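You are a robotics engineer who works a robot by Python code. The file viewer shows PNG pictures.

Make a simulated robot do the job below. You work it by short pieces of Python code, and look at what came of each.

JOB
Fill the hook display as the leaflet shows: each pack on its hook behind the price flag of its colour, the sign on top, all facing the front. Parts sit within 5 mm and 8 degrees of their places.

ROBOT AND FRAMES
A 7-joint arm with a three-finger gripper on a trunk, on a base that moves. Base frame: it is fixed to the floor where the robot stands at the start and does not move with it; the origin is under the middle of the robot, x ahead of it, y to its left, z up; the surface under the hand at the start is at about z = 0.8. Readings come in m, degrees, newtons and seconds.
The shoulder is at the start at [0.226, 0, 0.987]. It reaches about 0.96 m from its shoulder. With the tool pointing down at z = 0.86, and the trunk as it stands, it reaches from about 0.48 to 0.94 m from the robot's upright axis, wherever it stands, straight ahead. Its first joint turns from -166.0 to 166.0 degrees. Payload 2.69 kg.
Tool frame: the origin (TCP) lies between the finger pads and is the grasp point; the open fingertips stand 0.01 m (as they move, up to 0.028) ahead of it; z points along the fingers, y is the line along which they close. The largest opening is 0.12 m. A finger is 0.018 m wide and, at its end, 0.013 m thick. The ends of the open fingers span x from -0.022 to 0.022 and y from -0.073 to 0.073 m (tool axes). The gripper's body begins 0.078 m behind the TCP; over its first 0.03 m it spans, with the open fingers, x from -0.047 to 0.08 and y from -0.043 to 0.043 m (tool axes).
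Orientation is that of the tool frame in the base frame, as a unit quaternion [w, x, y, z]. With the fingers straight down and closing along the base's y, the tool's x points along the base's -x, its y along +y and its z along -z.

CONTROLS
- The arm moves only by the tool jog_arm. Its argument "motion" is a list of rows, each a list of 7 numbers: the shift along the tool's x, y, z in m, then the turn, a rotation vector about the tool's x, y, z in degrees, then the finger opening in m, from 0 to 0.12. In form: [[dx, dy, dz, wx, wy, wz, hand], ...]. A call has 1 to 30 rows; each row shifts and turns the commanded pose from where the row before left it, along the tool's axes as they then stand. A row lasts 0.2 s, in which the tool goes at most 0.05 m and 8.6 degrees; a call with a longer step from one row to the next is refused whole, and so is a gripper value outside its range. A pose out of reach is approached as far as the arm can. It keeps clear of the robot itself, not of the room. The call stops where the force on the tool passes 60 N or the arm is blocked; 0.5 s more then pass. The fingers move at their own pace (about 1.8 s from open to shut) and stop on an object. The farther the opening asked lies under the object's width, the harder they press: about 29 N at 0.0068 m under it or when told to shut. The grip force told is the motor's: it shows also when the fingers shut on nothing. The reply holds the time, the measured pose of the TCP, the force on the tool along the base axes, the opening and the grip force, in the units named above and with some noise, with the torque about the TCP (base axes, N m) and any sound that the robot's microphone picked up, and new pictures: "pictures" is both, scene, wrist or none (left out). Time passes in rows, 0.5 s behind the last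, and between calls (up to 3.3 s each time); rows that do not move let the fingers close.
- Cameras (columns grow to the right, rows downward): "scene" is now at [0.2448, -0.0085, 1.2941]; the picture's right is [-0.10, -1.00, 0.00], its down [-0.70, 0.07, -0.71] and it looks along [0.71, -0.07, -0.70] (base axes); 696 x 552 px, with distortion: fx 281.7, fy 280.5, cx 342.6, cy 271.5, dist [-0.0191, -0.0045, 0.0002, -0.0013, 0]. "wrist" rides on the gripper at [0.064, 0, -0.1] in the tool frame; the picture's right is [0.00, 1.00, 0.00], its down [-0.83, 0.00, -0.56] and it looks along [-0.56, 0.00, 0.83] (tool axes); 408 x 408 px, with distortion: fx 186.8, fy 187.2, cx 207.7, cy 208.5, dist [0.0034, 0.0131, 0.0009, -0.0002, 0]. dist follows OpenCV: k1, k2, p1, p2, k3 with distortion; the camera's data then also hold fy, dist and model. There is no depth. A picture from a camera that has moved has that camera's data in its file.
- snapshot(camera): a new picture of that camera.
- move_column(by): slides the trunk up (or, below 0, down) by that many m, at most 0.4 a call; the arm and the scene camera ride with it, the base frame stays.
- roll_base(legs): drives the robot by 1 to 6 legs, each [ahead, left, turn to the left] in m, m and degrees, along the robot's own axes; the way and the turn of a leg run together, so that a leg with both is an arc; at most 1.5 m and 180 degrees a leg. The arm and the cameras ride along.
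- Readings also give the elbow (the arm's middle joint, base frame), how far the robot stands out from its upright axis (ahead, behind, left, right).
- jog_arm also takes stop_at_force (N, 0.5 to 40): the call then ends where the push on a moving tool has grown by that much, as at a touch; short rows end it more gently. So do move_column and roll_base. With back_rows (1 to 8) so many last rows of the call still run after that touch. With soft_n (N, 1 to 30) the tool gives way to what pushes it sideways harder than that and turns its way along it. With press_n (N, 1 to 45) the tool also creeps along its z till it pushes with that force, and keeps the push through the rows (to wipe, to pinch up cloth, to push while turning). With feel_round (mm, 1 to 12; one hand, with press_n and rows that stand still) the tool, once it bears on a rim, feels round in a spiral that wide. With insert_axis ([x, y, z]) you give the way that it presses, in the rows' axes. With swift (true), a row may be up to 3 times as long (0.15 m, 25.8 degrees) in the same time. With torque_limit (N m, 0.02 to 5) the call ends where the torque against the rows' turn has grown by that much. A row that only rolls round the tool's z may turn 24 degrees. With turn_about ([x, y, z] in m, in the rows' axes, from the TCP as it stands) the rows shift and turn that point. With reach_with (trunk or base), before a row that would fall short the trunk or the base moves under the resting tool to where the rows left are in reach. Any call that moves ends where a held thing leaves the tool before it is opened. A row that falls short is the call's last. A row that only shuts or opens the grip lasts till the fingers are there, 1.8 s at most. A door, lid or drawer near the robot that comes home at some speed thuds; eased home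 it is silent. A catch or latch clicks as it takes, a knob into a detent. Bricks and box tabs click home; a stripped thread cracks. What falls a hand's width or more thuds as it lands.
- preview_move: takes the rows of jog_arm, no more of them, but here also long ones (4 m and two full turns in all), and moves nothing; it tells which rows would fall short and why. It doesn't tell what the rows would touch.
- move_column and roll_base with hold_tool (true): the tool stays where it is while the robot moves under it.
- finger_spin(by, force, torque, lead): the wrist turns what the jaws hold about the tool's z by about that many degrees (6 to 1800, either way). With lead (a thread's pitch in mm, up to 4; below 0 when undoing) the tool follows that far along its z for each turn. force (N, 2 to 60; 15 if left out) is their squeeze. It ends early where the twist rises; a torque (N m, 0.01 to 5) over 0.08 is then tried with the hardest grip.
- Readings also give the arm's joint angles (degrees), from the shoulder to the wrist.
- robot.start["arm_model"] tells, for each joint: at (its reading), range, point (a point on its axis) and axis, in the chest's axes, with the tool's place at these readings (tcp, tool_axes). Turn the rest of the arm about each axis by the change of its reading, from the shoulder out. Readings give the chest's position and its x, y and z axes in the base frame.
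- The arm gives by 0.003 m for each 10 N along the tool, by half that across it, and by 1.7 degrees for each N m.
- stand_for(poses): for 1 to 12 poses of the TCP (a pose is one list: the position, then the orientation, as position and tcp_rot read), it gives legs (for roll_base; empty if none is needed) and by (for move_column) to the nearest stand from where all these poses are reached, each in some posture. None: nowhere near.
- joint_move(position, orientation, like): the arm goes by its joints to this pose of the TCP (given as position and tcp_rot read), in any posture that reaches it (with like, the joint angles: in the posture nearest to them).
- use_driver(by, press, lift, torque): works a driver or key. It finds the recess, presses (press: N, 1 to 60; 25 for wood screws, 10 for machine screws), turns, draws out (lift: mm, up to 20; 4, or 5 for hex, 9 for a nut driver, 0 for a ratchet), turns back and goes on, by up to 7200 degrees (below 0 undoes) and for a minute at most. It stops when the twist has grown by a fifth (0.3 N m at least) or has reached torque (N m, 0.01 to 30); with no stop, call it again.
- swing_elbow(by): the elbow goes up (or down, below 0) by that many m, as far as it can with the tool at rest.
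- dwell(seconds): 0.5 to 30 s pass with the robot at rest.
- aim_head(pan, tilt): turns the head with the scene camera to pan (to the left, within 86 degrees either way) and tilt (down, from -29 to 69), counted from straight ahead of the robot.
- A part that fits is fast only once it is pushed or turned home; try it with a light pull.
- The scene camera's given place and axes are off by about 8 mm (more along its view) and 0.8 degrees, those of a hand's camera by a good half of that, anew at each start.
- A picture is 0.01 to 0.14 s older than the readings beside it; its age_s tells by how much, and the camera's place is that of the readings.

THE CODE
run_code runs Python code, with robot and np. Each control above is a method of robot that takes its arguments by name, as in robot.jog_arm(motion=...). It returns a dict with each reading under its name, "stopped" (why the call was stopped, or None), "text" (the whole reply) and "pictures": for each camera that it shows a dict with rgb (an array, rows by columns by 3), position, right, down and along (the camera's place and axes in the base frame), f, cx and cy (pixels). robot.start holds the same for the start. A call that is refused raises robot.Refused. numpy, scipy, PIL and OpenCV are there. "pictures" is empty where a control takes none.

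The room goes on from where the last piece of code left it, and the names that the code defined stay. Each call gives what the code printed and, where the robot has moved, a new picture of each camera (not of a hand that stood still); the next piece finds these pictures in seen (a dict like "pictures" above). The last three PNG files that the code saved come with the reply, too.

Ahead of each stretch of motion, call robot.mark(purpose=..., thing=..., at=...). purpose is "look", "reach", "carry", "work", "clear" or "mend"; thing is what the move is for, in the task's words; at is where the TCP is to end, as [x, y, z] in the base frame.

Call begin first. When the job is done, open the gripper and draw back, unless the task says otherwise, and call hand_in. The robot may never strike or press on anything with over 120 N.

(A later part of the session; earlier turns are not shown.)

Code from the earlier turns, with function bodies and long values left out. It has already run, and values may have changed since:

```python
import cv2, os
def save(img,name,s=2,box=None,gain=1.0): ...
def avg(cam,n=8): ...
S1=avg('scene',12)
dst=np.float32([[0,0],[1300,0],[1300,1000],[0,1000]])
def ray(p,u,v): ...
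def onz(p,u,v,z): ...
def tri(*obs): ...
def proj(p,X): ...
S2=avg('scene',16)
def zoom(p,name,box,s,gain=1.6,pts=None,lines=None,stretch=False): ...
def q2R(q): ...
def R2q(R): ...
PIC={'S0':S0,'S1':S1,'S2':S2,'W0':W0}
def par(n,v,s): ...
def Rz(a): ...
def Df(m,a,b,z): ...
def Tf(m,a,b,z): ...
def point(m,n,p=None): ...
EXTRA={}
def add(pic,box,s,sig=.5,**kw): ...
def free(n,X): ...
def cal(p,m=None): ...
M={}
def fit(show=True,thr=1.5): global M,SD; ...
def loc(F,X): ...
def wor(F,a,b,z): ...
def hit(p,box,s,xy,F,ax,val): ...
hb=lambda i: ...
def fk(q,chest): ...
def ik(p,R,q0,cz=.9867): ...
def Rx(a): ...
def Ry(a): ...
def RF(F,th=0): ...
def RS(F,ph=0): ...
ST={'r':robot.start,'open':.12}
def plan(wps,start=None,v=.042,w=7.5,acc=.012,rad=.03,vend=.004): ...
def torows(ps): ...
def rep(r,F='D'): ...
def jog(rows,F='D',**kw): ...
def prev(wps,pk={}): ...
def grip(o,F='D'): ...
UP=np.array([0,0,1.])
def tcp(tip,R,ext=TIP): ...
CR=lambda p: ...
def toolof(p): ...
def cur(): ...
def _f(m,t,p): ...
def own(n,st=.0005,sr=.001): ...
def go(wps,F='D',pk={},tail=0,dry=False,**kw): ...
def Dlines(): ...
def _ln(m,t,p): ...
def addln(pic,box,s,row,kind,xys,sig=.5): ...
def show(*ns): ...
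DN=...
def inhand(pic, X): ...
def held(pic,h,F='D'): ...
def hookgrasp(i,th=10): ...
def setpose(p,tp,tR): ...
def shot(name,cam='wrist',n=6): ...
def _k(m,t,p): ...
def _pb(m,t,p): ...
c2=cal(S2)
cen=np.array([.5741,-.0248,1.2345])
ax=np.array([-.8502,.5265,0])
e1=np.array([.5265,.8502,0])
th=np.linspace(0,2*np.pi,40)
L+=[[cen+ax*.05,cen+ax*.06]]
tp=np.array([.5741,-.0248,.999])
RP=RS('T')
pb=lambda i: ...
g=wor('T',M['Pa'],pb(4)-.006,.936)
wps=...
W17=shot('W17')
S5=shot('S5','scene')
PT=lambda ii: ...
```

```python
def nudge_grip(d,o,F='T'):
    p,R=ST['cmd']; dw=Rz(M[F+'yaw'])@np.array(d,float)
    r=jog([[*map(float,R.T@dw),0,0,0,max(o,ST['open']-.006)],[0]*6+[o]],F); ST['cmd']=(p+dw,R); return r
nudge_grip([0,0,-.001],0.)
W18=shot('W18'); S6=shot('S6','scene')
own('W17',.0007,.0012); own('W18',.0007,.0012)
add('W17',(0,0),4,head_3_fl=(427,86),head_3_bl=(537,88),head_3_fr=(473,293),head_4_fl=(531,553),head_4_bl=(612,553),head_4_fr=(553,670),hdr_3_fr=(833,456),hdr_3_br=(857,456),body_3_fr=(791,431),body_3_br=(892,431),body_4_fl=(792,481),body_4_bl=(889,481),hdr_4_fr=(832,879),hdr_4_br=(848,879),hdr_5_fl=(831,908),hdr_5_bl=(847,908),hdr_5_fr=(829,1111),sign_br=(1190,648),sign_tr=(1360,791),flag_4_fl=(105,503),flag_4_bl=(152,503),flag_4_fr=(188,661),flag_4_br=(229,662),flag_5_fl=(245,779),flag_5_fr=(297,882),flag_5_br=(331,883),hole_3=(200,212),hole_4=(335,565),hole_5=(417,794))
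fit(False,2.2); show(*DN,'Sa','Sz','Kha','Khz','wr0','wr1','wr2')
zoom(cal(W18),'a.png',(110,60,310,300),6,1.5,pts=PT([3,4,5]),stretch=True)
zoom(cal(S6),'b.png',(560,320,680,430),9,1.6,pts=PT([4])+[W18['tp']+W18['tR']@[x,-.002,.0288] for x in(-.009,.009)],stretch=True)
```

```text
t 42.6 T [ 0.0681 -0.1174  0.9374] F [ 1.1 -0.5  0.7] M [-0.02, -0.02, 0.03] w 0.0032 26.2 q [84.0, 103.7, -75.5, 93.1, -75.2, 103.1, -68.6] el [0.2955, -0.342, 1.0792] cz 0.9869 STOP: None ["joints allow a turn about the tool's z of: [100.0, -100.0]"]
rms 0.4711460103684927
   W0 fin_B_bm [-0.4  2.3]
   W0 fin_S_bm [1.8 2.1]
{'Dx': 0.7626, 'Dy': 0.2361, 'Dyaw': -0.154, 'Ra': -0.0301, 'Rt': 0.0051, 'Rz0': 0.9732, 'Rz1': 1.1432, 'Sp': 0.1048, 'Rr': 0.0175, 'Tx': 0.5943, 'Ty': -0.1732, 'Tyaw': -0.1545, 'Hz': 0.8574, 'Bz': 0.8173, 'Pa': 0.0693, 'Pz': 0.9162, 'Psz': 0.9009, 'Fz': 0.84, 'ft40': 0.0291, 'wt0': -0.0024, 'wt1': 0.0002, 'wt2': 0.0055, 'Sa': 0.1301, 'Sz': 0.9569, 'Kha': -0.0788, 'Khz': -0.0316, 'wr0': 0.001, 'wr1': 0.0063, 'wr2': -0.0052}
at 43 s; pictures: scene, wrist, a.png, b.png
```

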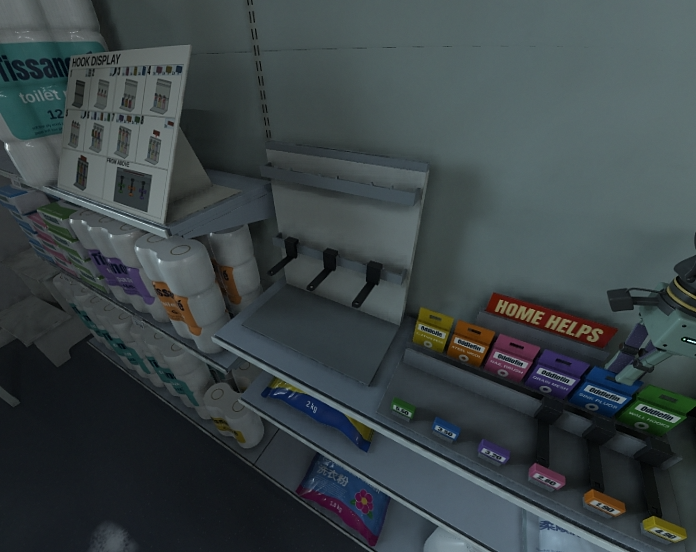

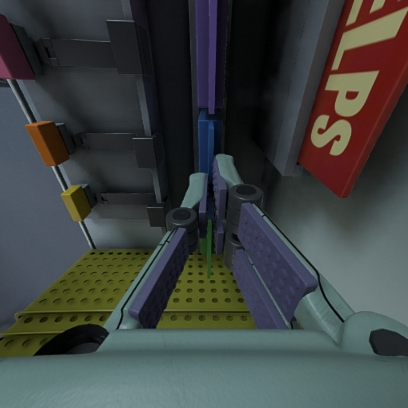

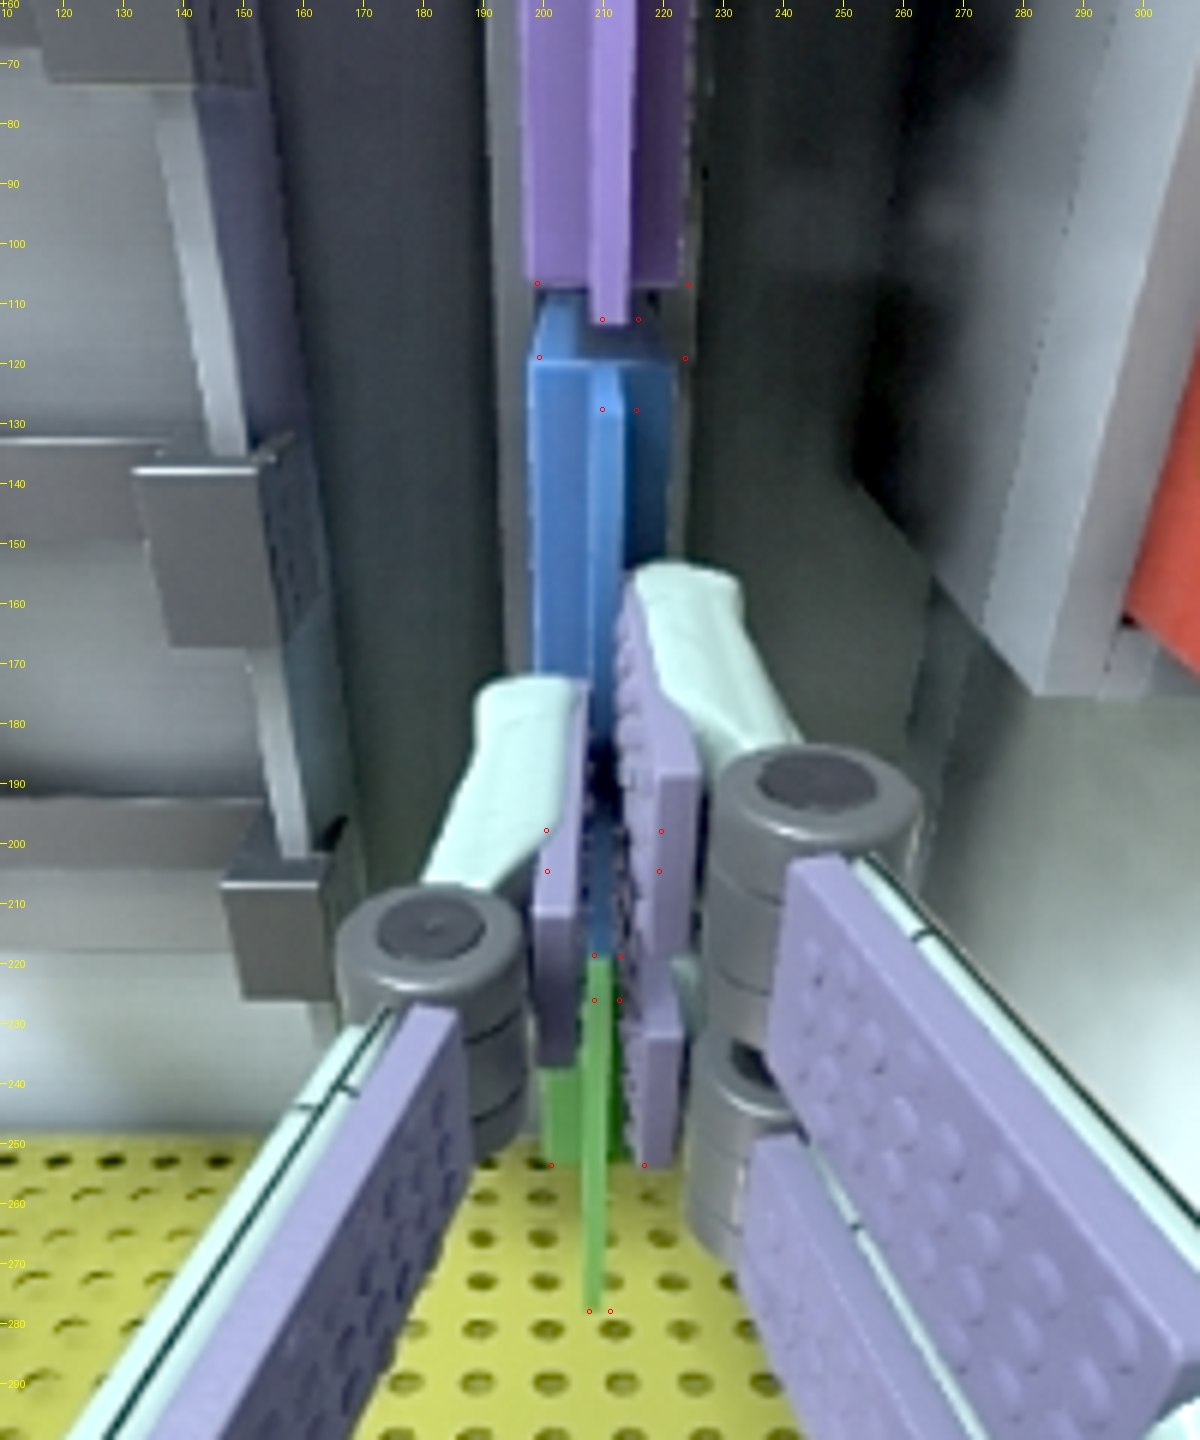

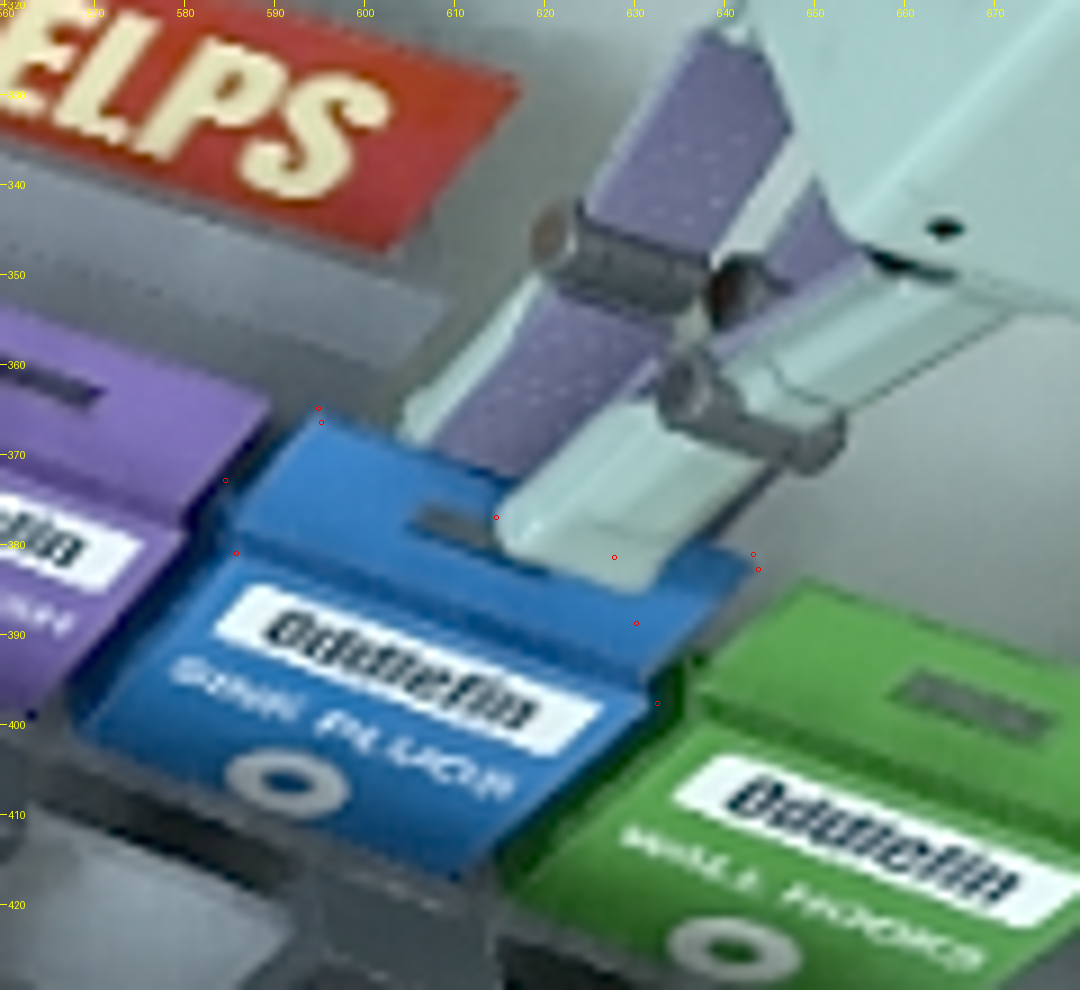

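```python
def slotoff(pic,i):
    p=PIC[pic]; t=loc('T',p['tp']+np.array([M.get(f'{pic}t{k}',0) for k in range(3)])); return np.array([0,pb(i)-t[1],M['Psz']-t[2]])
def bar(j): return np.array([M['Ra']+M['Kha']-.0095,(1-j%3)*M['Sp']+M[f'K{j}t'],M[f'Rz{j//3}']+M['Khz']-.0023])
so=slotoff('W18',4); print(so,slotoff('W17',4),bar(0))
t=bar(0)-so; RPD=RS('D'); g=ST['cmd'][0]; gl=loc('T',g)
robot.mark(purpose='carry',thing='blue pack',at=wor('D',-.076,t[1],t[2]).tolist())
go([dict(p=g+UP*.08,v=.02,rad=.03),dict(p=wor('T',-.02,gl[1],1.02),rad=.055),dict(p=wor('D',-.165,-.2,1.0),R=RPD,rad=.08),dict(p=wor('D',-.165,t[1],t[2]),rad=.03),dict(p=wor('D',-.128,t[1],t[2]),v=.015)])
W19=shot('W19'); S7=shot('S7','scene')
KP=lambda j:[point(M,f'K_{j}_{c}') for c in('tl','tr','ml','mr','nl','nr','fl','fr','bl','br')]
def packpts(p,so):
    c=loc('D',p['tp'])+so
    return [wor('D',*(c+[-.0018,b,z])) for b in(-.012,.012) for z in(-.005,.005)]+[wor('D',*(c+[a,b,z])) for b in(-M['Pw'],M['Pw']) for a,z in((-.0018,M['Pz2']-M['Psz']),(-.0087,M['Pbz']-M['Psz']))]
zoom(cal(W19),'a.png',(150,80,408,330),5,1.5,pts=KP(0)+KP(1)+KP(2)+packpts(W19,so),stretch=True)
zoom(cal(S7),'b.png',(220,210,340,330),10,1.6,pts=KP(0)+packpts(W19,so),stretch=True)
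```

```text
[ 0.      0.0062 -0.0366] [ 0.      0.0057 -0.0368] [-0.1184  0.1044  0.9392]
t 48.2 D [-0.1278  0.0994  0.9784] F [ 0.9  0.9 -0.1] M [0.02, -0.01, 0.0] w 0.0032 25.9 q [3.7, 114.4, -83.9, 79.6, -66.6, 99.9, -1.9] el [0.5556, 0.0123, 1.1375] cz 0.9865 STOP: None ["joints allow a turn about the tool's z of: [170.0, -170.0]"]
  rows 26 cam err mm [-0.6  1.7  1.6] deg [-0.08  0.16  0.25] read err [0.2 1.1 2.6]
at 48 s; pictures: scene, wrist, a.png, b.png
```

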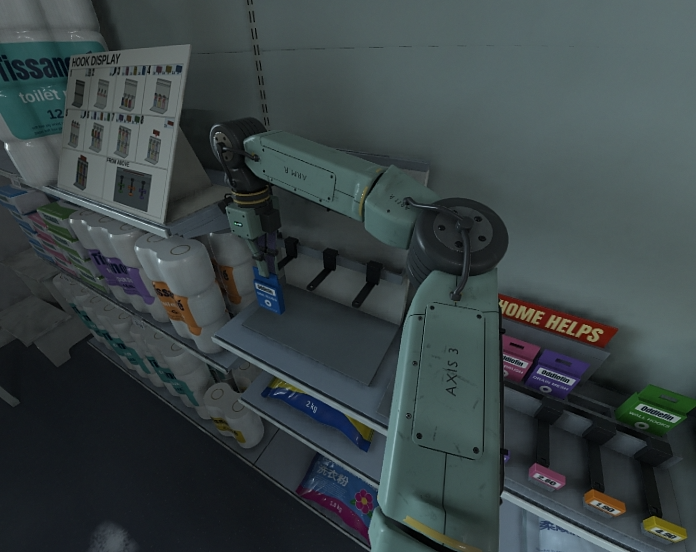

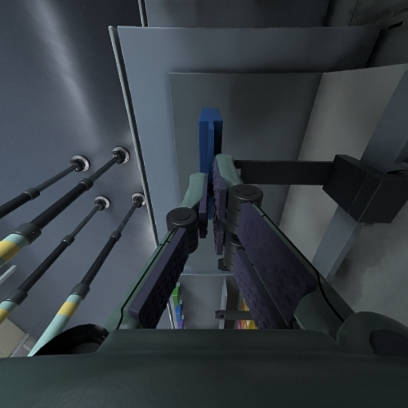

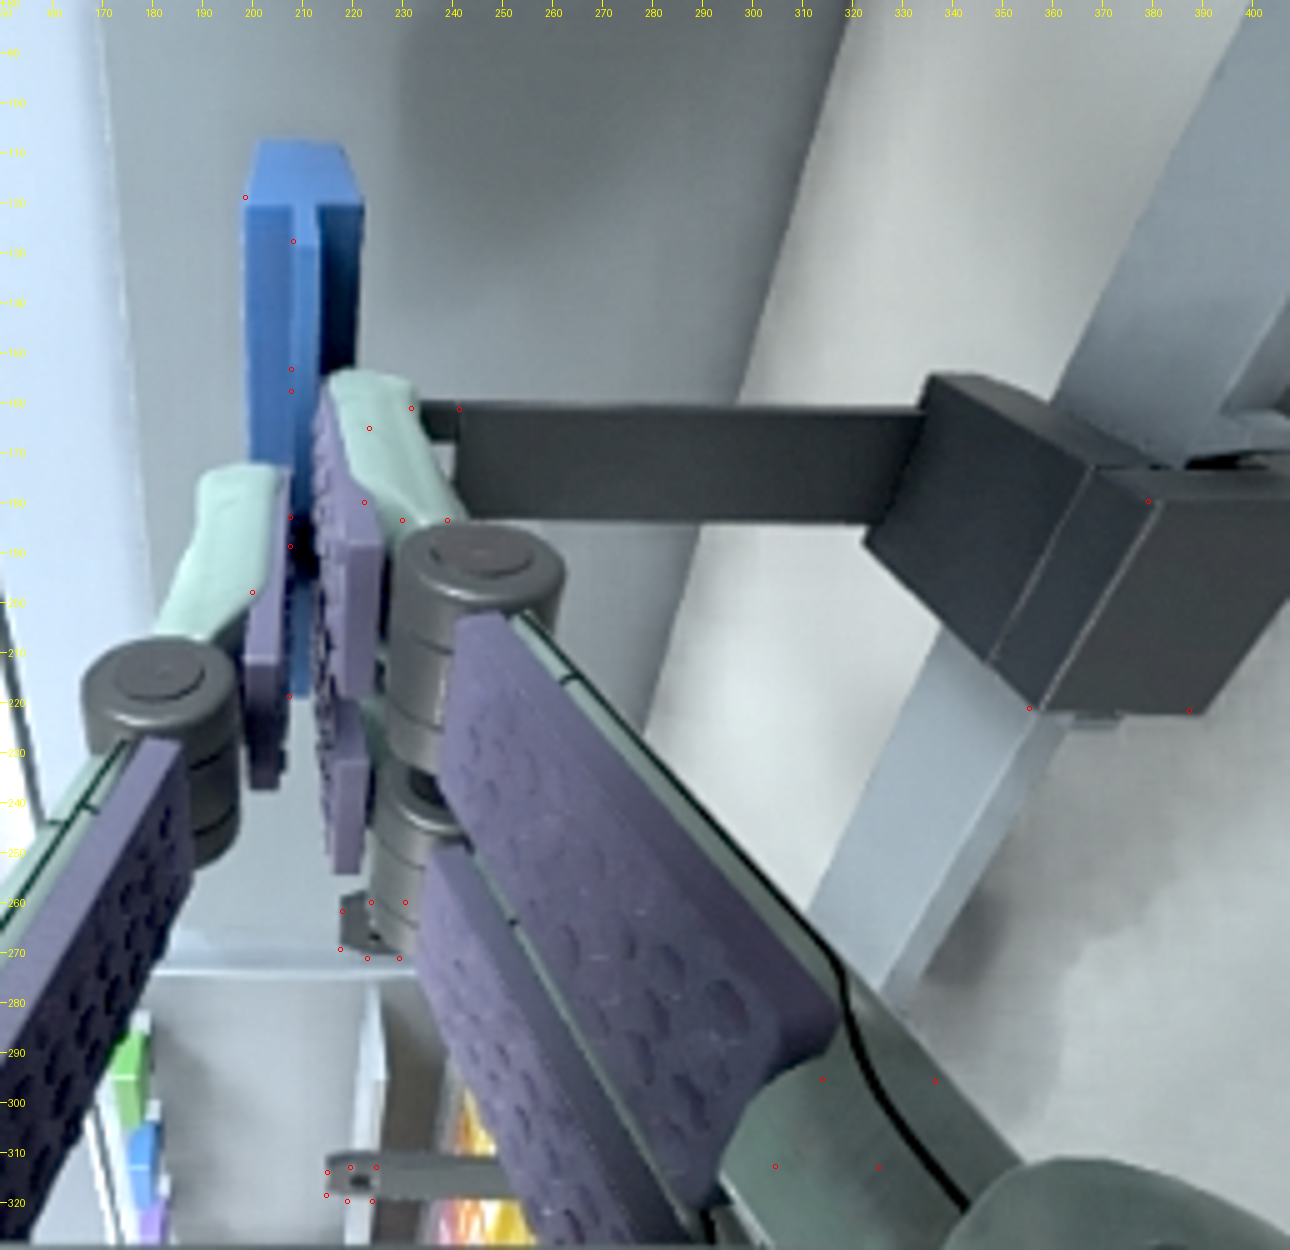

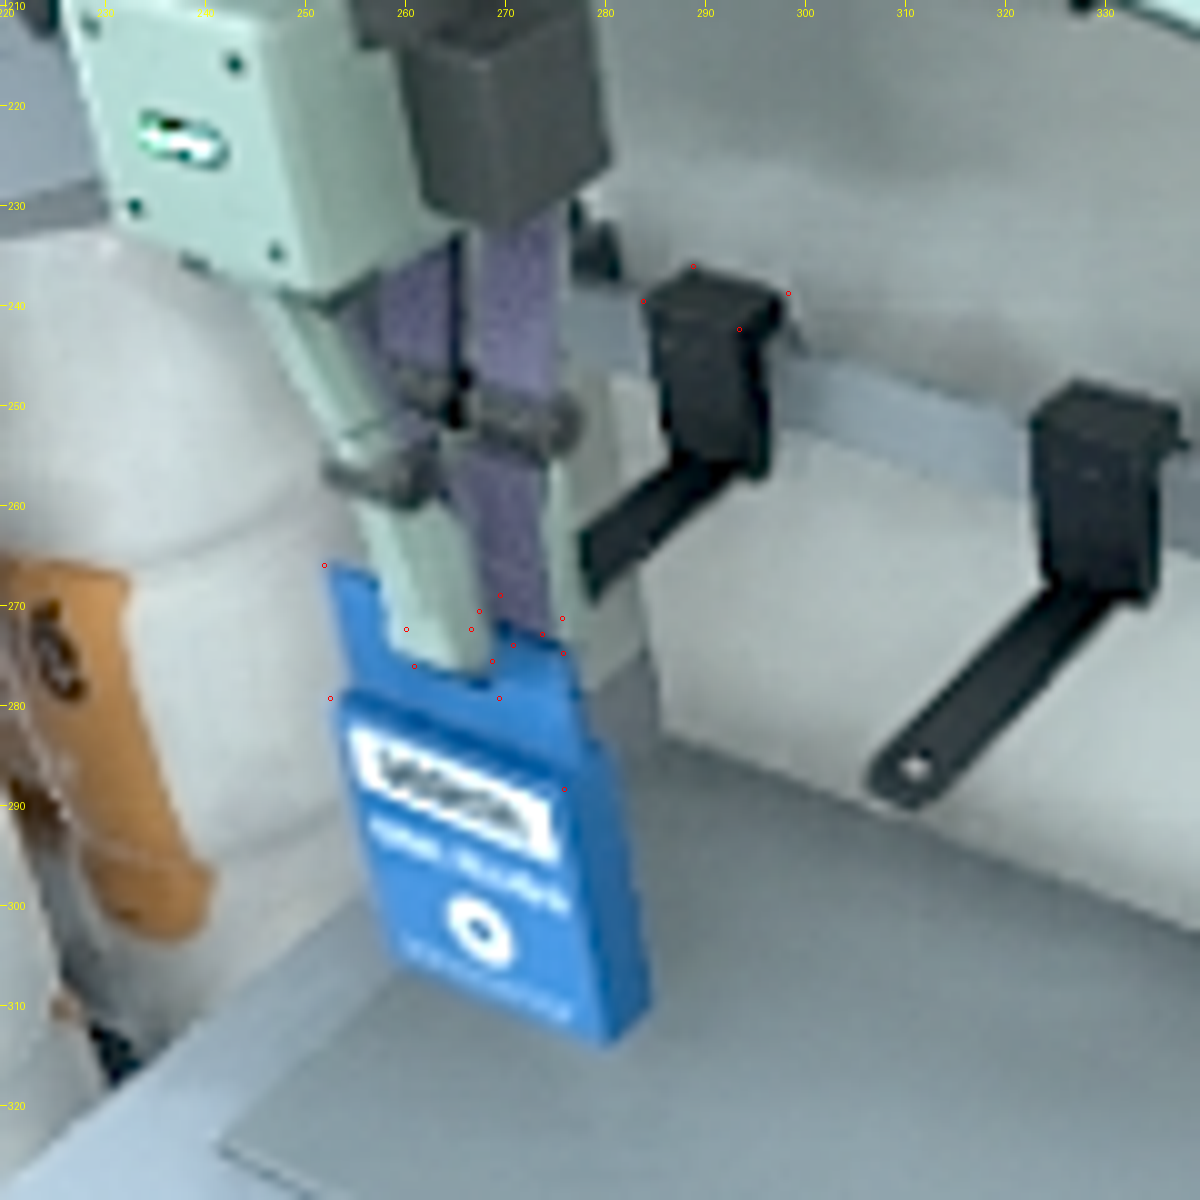

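```python
own('W19',.001,.0012)
add('W19',(150,80),5,K_0_fl=(1160,500),K_0_fr=(1038,713),K_0_br=(1203,714),K_0_nl=(462,408),K_2_hc=(359,1181),K_1_tl=(340,905),K_1_tr=(339,946))
add('W19',(0,0),1,sig=.8,board_l=(323,72.5),base_l=(168.5,73))
fit(False,2.2)
def truetcp(pic,F='D'): return loc(F,PIC[pic]['tp']+np.array([M.get(f'{pic}t{k}',0) for k in range(3)]))
so=slotoff('W17',4)+[0,0,.0003]
print(truetcp('W19'),[M[f'W19r{i}'] for i in range(3)],so,'slot',truetcp('W19')+so,'bar',bar(0))
for uv in [(80,163),(121,155),(102,203),(138,200)]: print(onz(cal(W19),*uv,0))
print([hit(W19,(150,80),5,xy,'D',2,bar(0)[2]+dz) for xy,dz in(((500,400),-.0023),((900,408),-.0023),((500,519),.0023),((850,523),.0023))])
zoom(cal(W19),'a.png',(150,80,408,330),5,2.2,pts=KP(0)+KP(1)+KP(2)+packpts(W19,so),stretch=True)
```

```text
rms 0.4741953694609838
   W0 fin_B_bm [-0.4  2.3]
   W0 fin_S_bm [1.8 2.1]
[-0.1284  0.0989  0.9773] [np.float64(-0.0008567980858684231), np.float64(0.0009372069724340733), np.float64(0.0007442944262765976)] [ 0.      0.0056 -0.0366] slot [-0.1284  0.1044  0.9406] bar [-0.1186  0.1044  0.9389]
[-0.1498  0.133   0.    ]
[0.1086 0.1443 0.    ]
[-0.1499 -0.1493  0.    ]
[ 0.099  -0.1617  0.    ]
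[array([-0.0991,  0.1127,  0.9366]), array([-0.0395,  0.112 ,  0.9366]), array([-0.0977,  0.0955,  0.9412]), array([-0.0434,  0.0953,  0.9412])]
at 48 s; pictures: a.png
```

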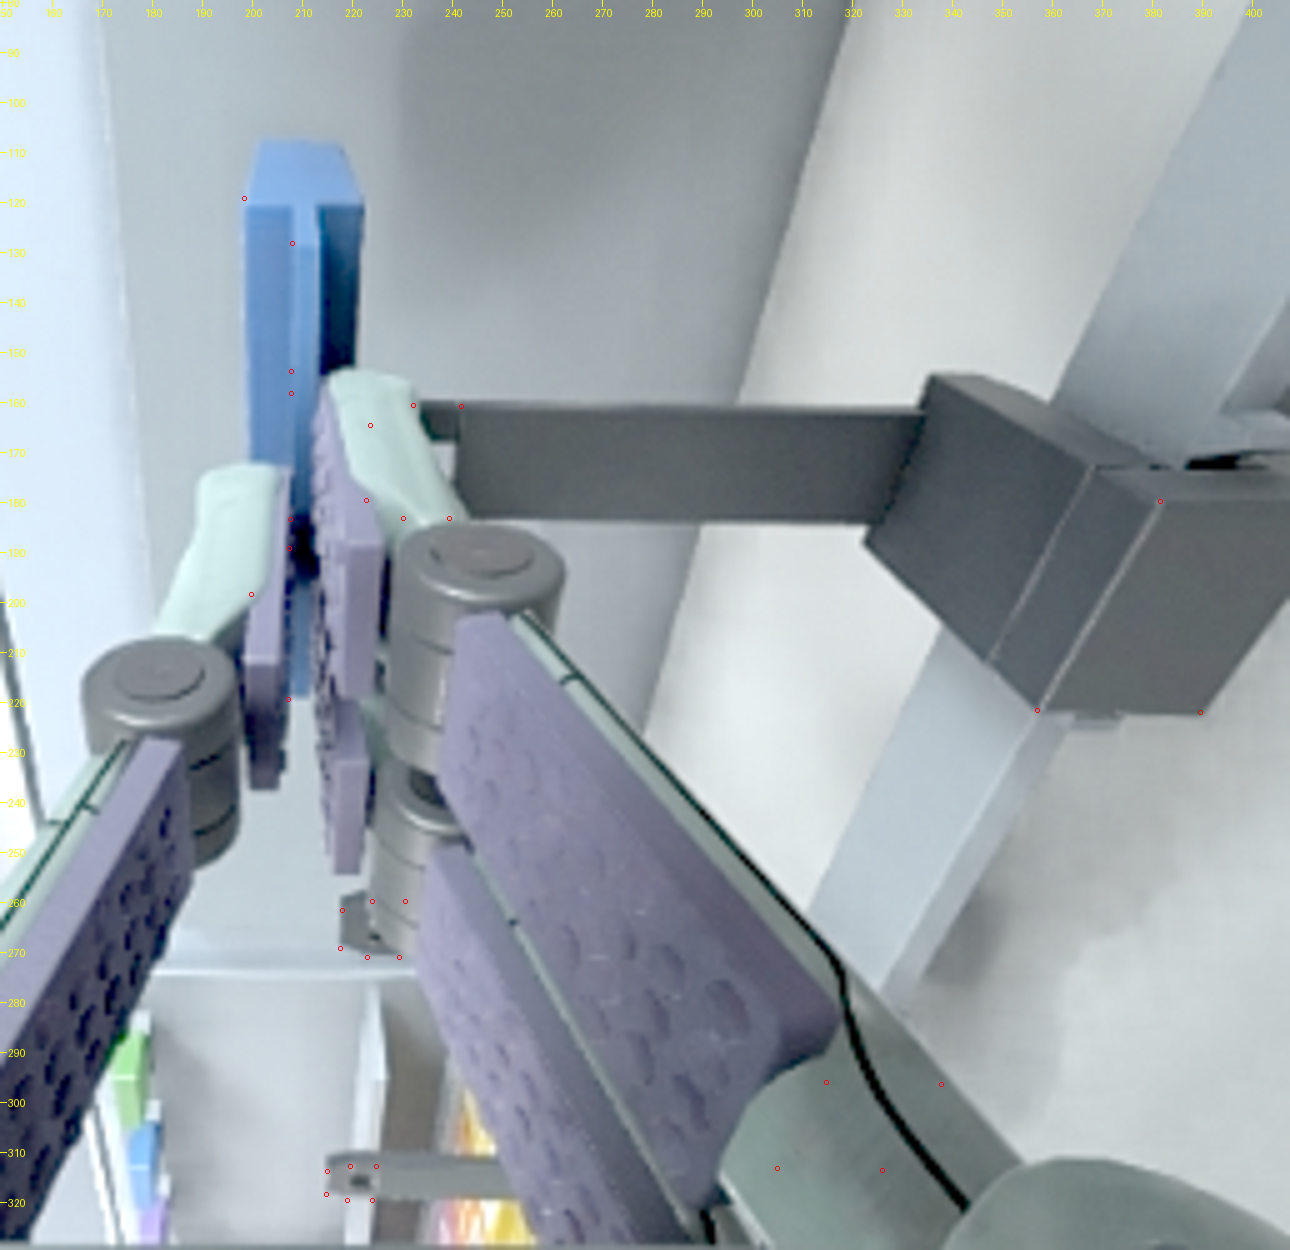

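```python
outs=[]
for p,src in((S1,[[279,99.5],[377,95],[316,240],[245,195]]),(S2,[[71,54],[191,45],[164,223],[57,186]])):
    H=cv2.getPerspectiveTransform(np.float32(src),dst); w=cv2.warpPerspective(p['rgb'].astype(np.float32),H,(1300,1000),flags=cv2.INTER_LANCZOS4)
    outs.append(w[700:1000,720:1180])
    bg=np.median(w[920:955,800:1100].reshape(-1,3),0)
    xs=(840,951,1062) if p is S1 else (832,943,1057)
    for x in xs:
        def prof(cols): return np.linalg.norm(w[:,cols].mean(1)-bg,axis=1)
        def cen_(pr,a,b): q=np.maximum(pr[a:b]-.5*pr[a:b].max(),0); return (q*np.arange(a,b)).sum()/q.sum()
        side=np.r_[x-34:x-18,x+18:x+34]; near=np.r_[x-20:x-11,x+11:x+20]
        h,k,f=cen_(prof(near),780,820),cen_(prof(side),830,873),cen_(prof(near),875,915)
        print(round(h,1),round(k,1),round(f,1),'a=',round(-.0302+(k-h)/(f-h)*(-.1089+.0302),4))
save(np.clip(np.vstack(outs)*2,0,255),'a.png',2)
```

```text
796.5 847.3 886.5 a= -0.0746
796.5 847.9 889.0 a= -0.0739
795.0 846.5 887.3 a= -0.0741
798.5 851.0 892.5 a= -0.0741
798.7 851.2 892.1 a= -0.0744
798.7 851.2 892.0 a= -0.0745
at 48 s; pictures: a.png
```

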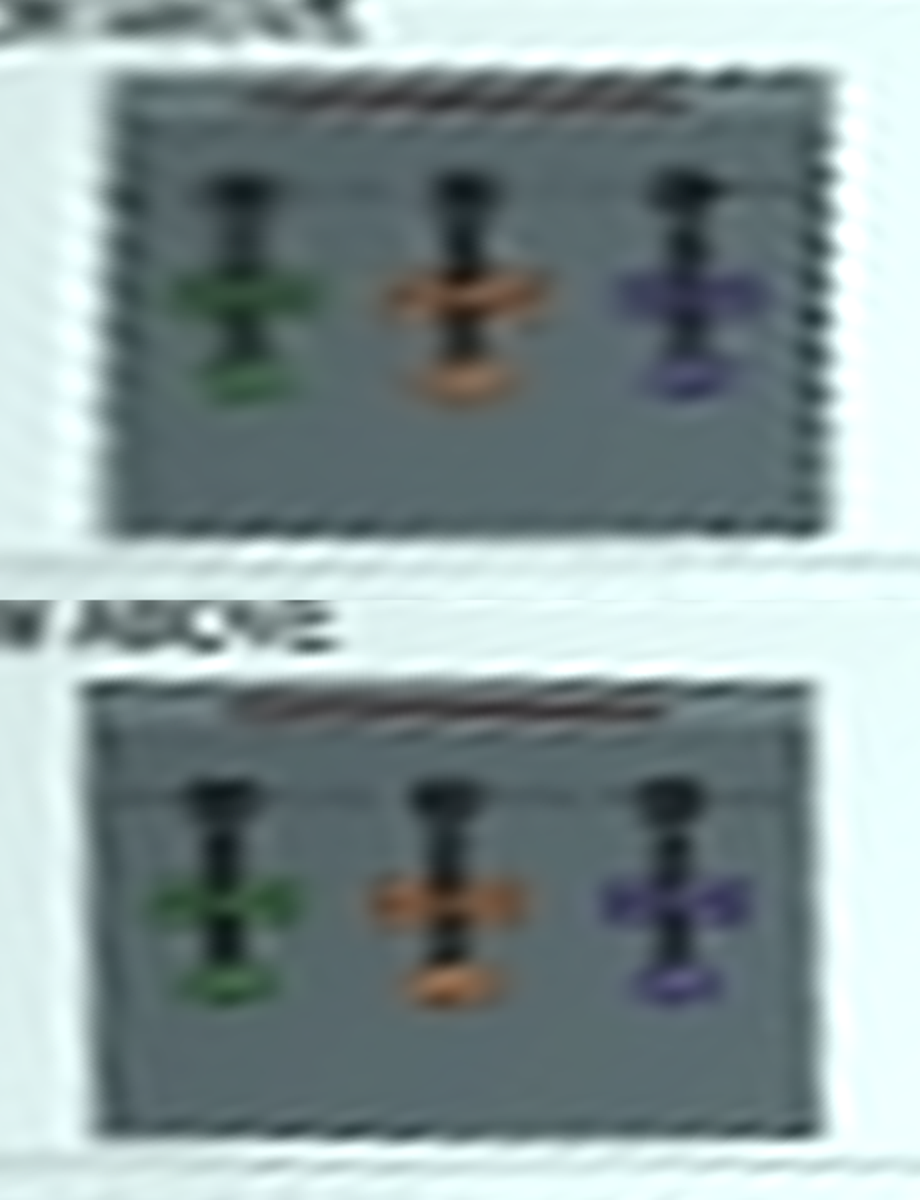

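```python
c=loc('D',ST['cmd'][0]); c[2]-=.0013
go([dict(p=wor('D',-.124,c[1],c[2]),v=.003,rad=.001),dict(p=wor('D',-.110,c[1],c[2]),v=.003),dict(p=wor('D',-.085,c[1],c[2])),dict(p=wor('D',-.0745,c[1],c[2]-.0012))],pk=dict(v=.005,vend=.003),stop_at_force=2.5,tail=2)
W20=shot('W20'); S8=shot('S8','scene')
zoom(cal(W20),'a.png',(110,80,360,330),5,1.8,pts=KP(0)+KP(1)+KP(2)+packpts(W20,so),stretch=True)
zoom(cal(S8),'b.png',(220,170,340,330),8,1.6,stretch=True)
```

```text
t 51.6 D [-0.0767  0.0969  0.9749] F [-0.8  0.4 -0.4] M [0.01, 0.0, 0.01] w 0.0032 26.2 q [1.9, 112.9, -86.2, 70.0, -69.3, 101.1, -10.2] el [0.5597, 0.0243, 1.1309] cz 0.9865 STOP: None ['mean force: [-0.3, 0.15, -0.28]', "joints allow a turn about the tool's z of: [180.0, -160.0]"]
  rows 16 cam err mm [-1.4  0.8  0.1] deg [-0.1   0.08  0.24] read err [-2.2 -1.2  1.6]
at 52 s; pictures: scene, wrist, a.png, b.png
```

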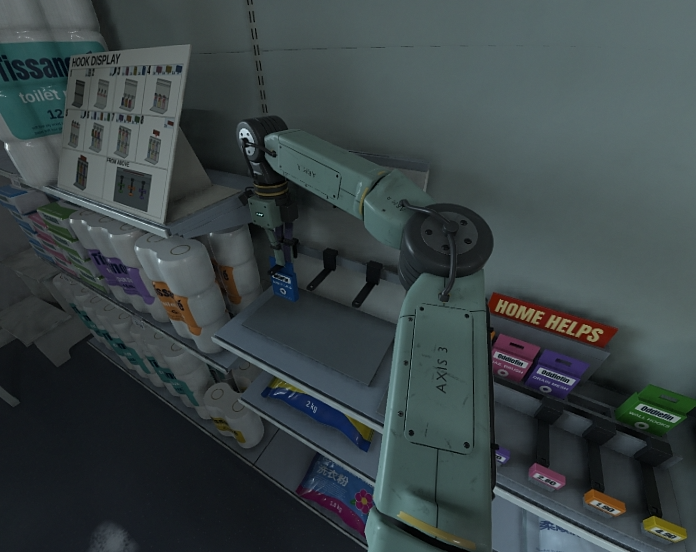

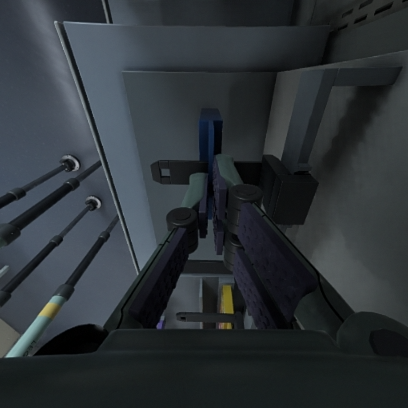

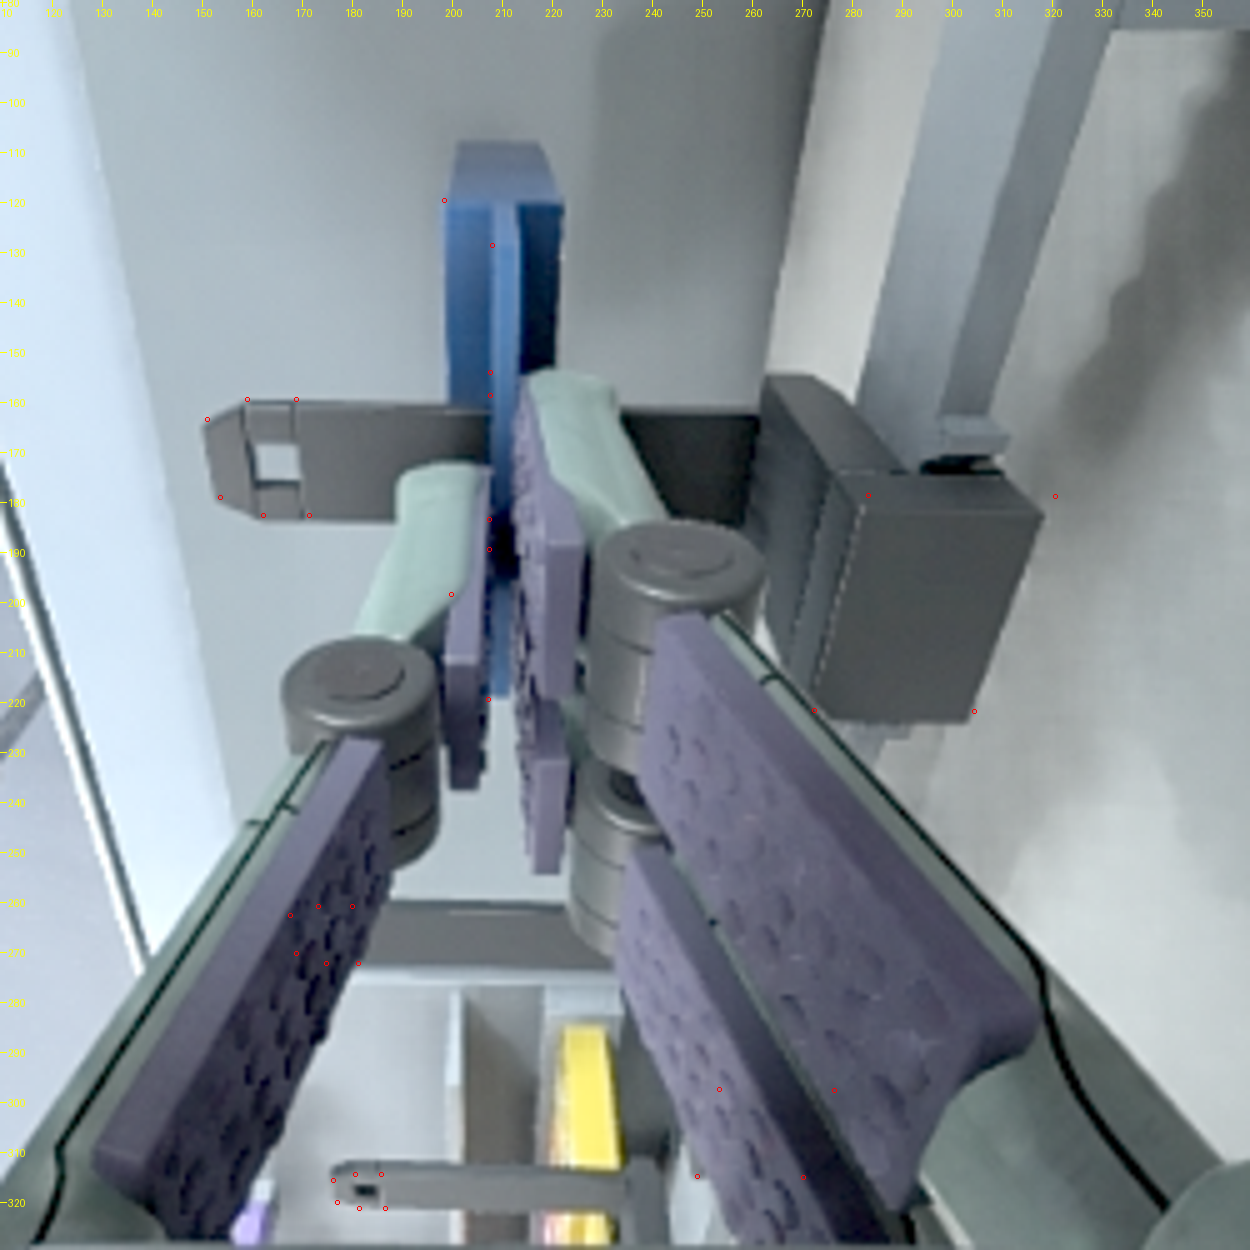

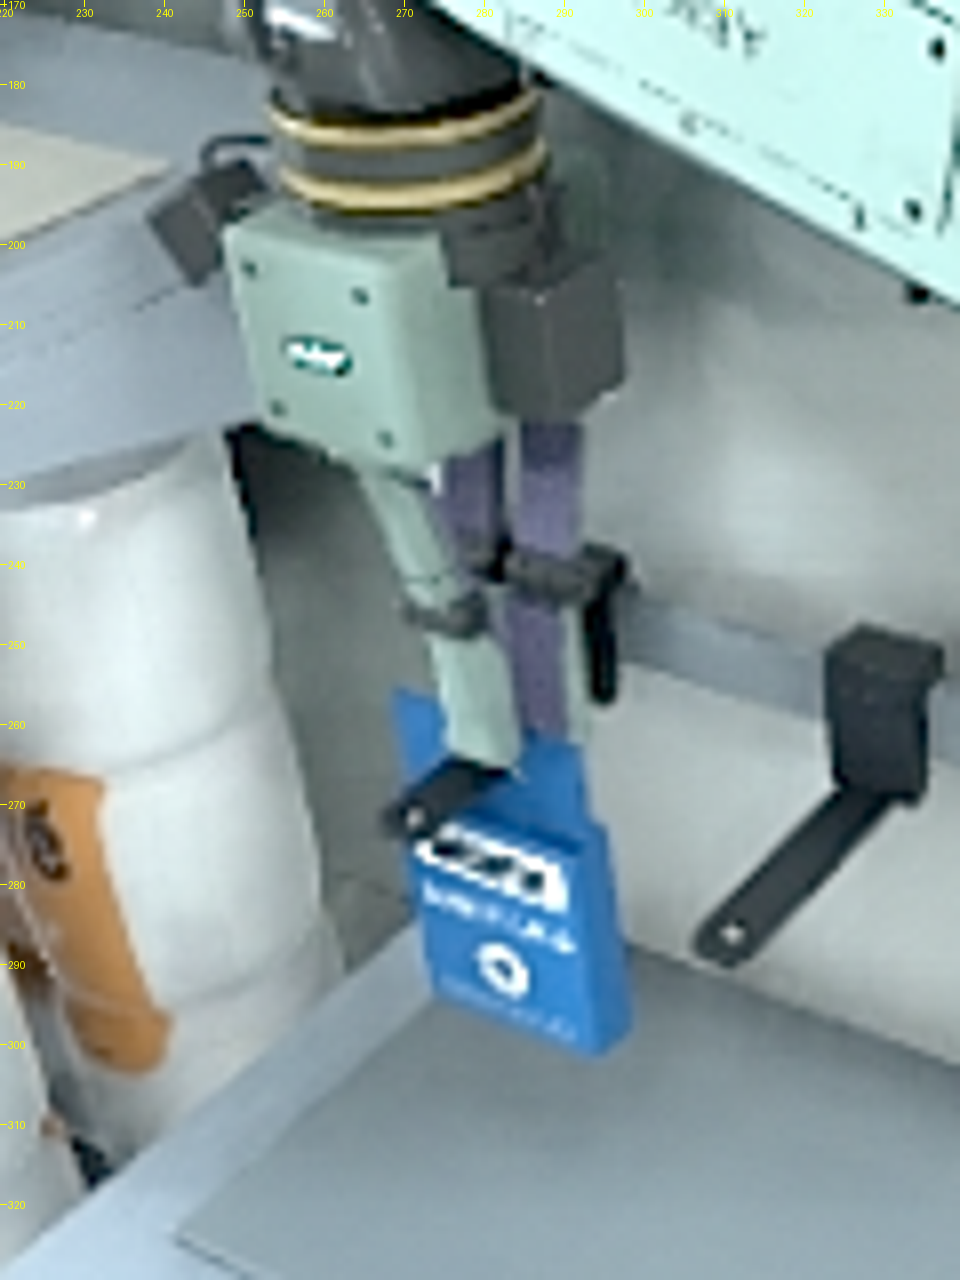

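```python
c=loc('D',ST['cmd'][0])
robot.mark(purpose='clear',thing='blue pack',at=wor('D',-.1,c[1],.995).tolist())
grip(.018)
W21=shot('W21'); zoom(cal(W21),'a.png',(130,80,330,250),6,1.8,stretch=True)
def packgrasp(i,ph,db,dz):
    R=RS('T',ph); return tcp(wor('T',M['Pa']-.0005,pb(i)+db,M['Pz2']+dz),R,.0288),R
g,R=packgrasp(0,10,-.008,-.0095); print(loc('T',g),loc('D',g))
robot.mark(purpose='reach',thing='yellow pack',at=g.tolist())
go([dict(p=wor('D',c[0]-.003,c[1],c[2]+.015),v=.008,rad=.005),dict(p=wor('D',-.115,c[1]-.02,1.0),v=.02,rad=.03),dict(p=wor('D',-.11,-.2,1.0),R=R,o=.024,rad=.05),dict(p=g+UP*.045,rad=.025),dict(p=g,v=.015)],'T')
W22=shot('W22'); S9=shot('S9','scene')
zoom(cal(W22),'b.png',(60,0,408,330),4,1.6,pts=PT([0,1,2]),stretch=True)
zoom(cal(S9),'c.png',(240,200,500,370),5,1.6,stretch=True)
```

```text
t 52.4 D [-0.0765  0.097   0.9746] F [ 0.2 -0.4 -0.8] M [-0.01, 0.02, 0.03] w 0.0179 0.1 q [1.9, 112.9, -86.2, 70.0, -69.3, 101.1, -10.2] el [0.5597, 0.0243, 1.1309] cz 0.9865 STOP: None ['mean force: [0.05, 0.2, 0.15]', "joints allow a turn about the tool's z of: [180.0, -160.0]"]
[0.0687 0.172  0.9345] [-0.0348 -0.2585  0.9345]
t 56.5 T [0.0679 0.172  0.9355] F [-0.1  0.9  0.1] M [0.01, 0.01, 0.01] w 0.0243 0.1 q [60.5, 100.4, -70.8, 105.3, -69.1, 96.8, -31.4] el [0.427, -0.2907, 1.0616] cz 0.9867 STOP: None ["joints allow a turn about the tool's z of: [210.0, -140.0]"]
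  rows 18 cam err mm [-1.   0.5  1. ] deg [-0.08 -0.2   0.17] read err [-0.8 -0.1  1. ]
at 56 s; pictures: scene, wrist, a.png, b.png, c.png
```

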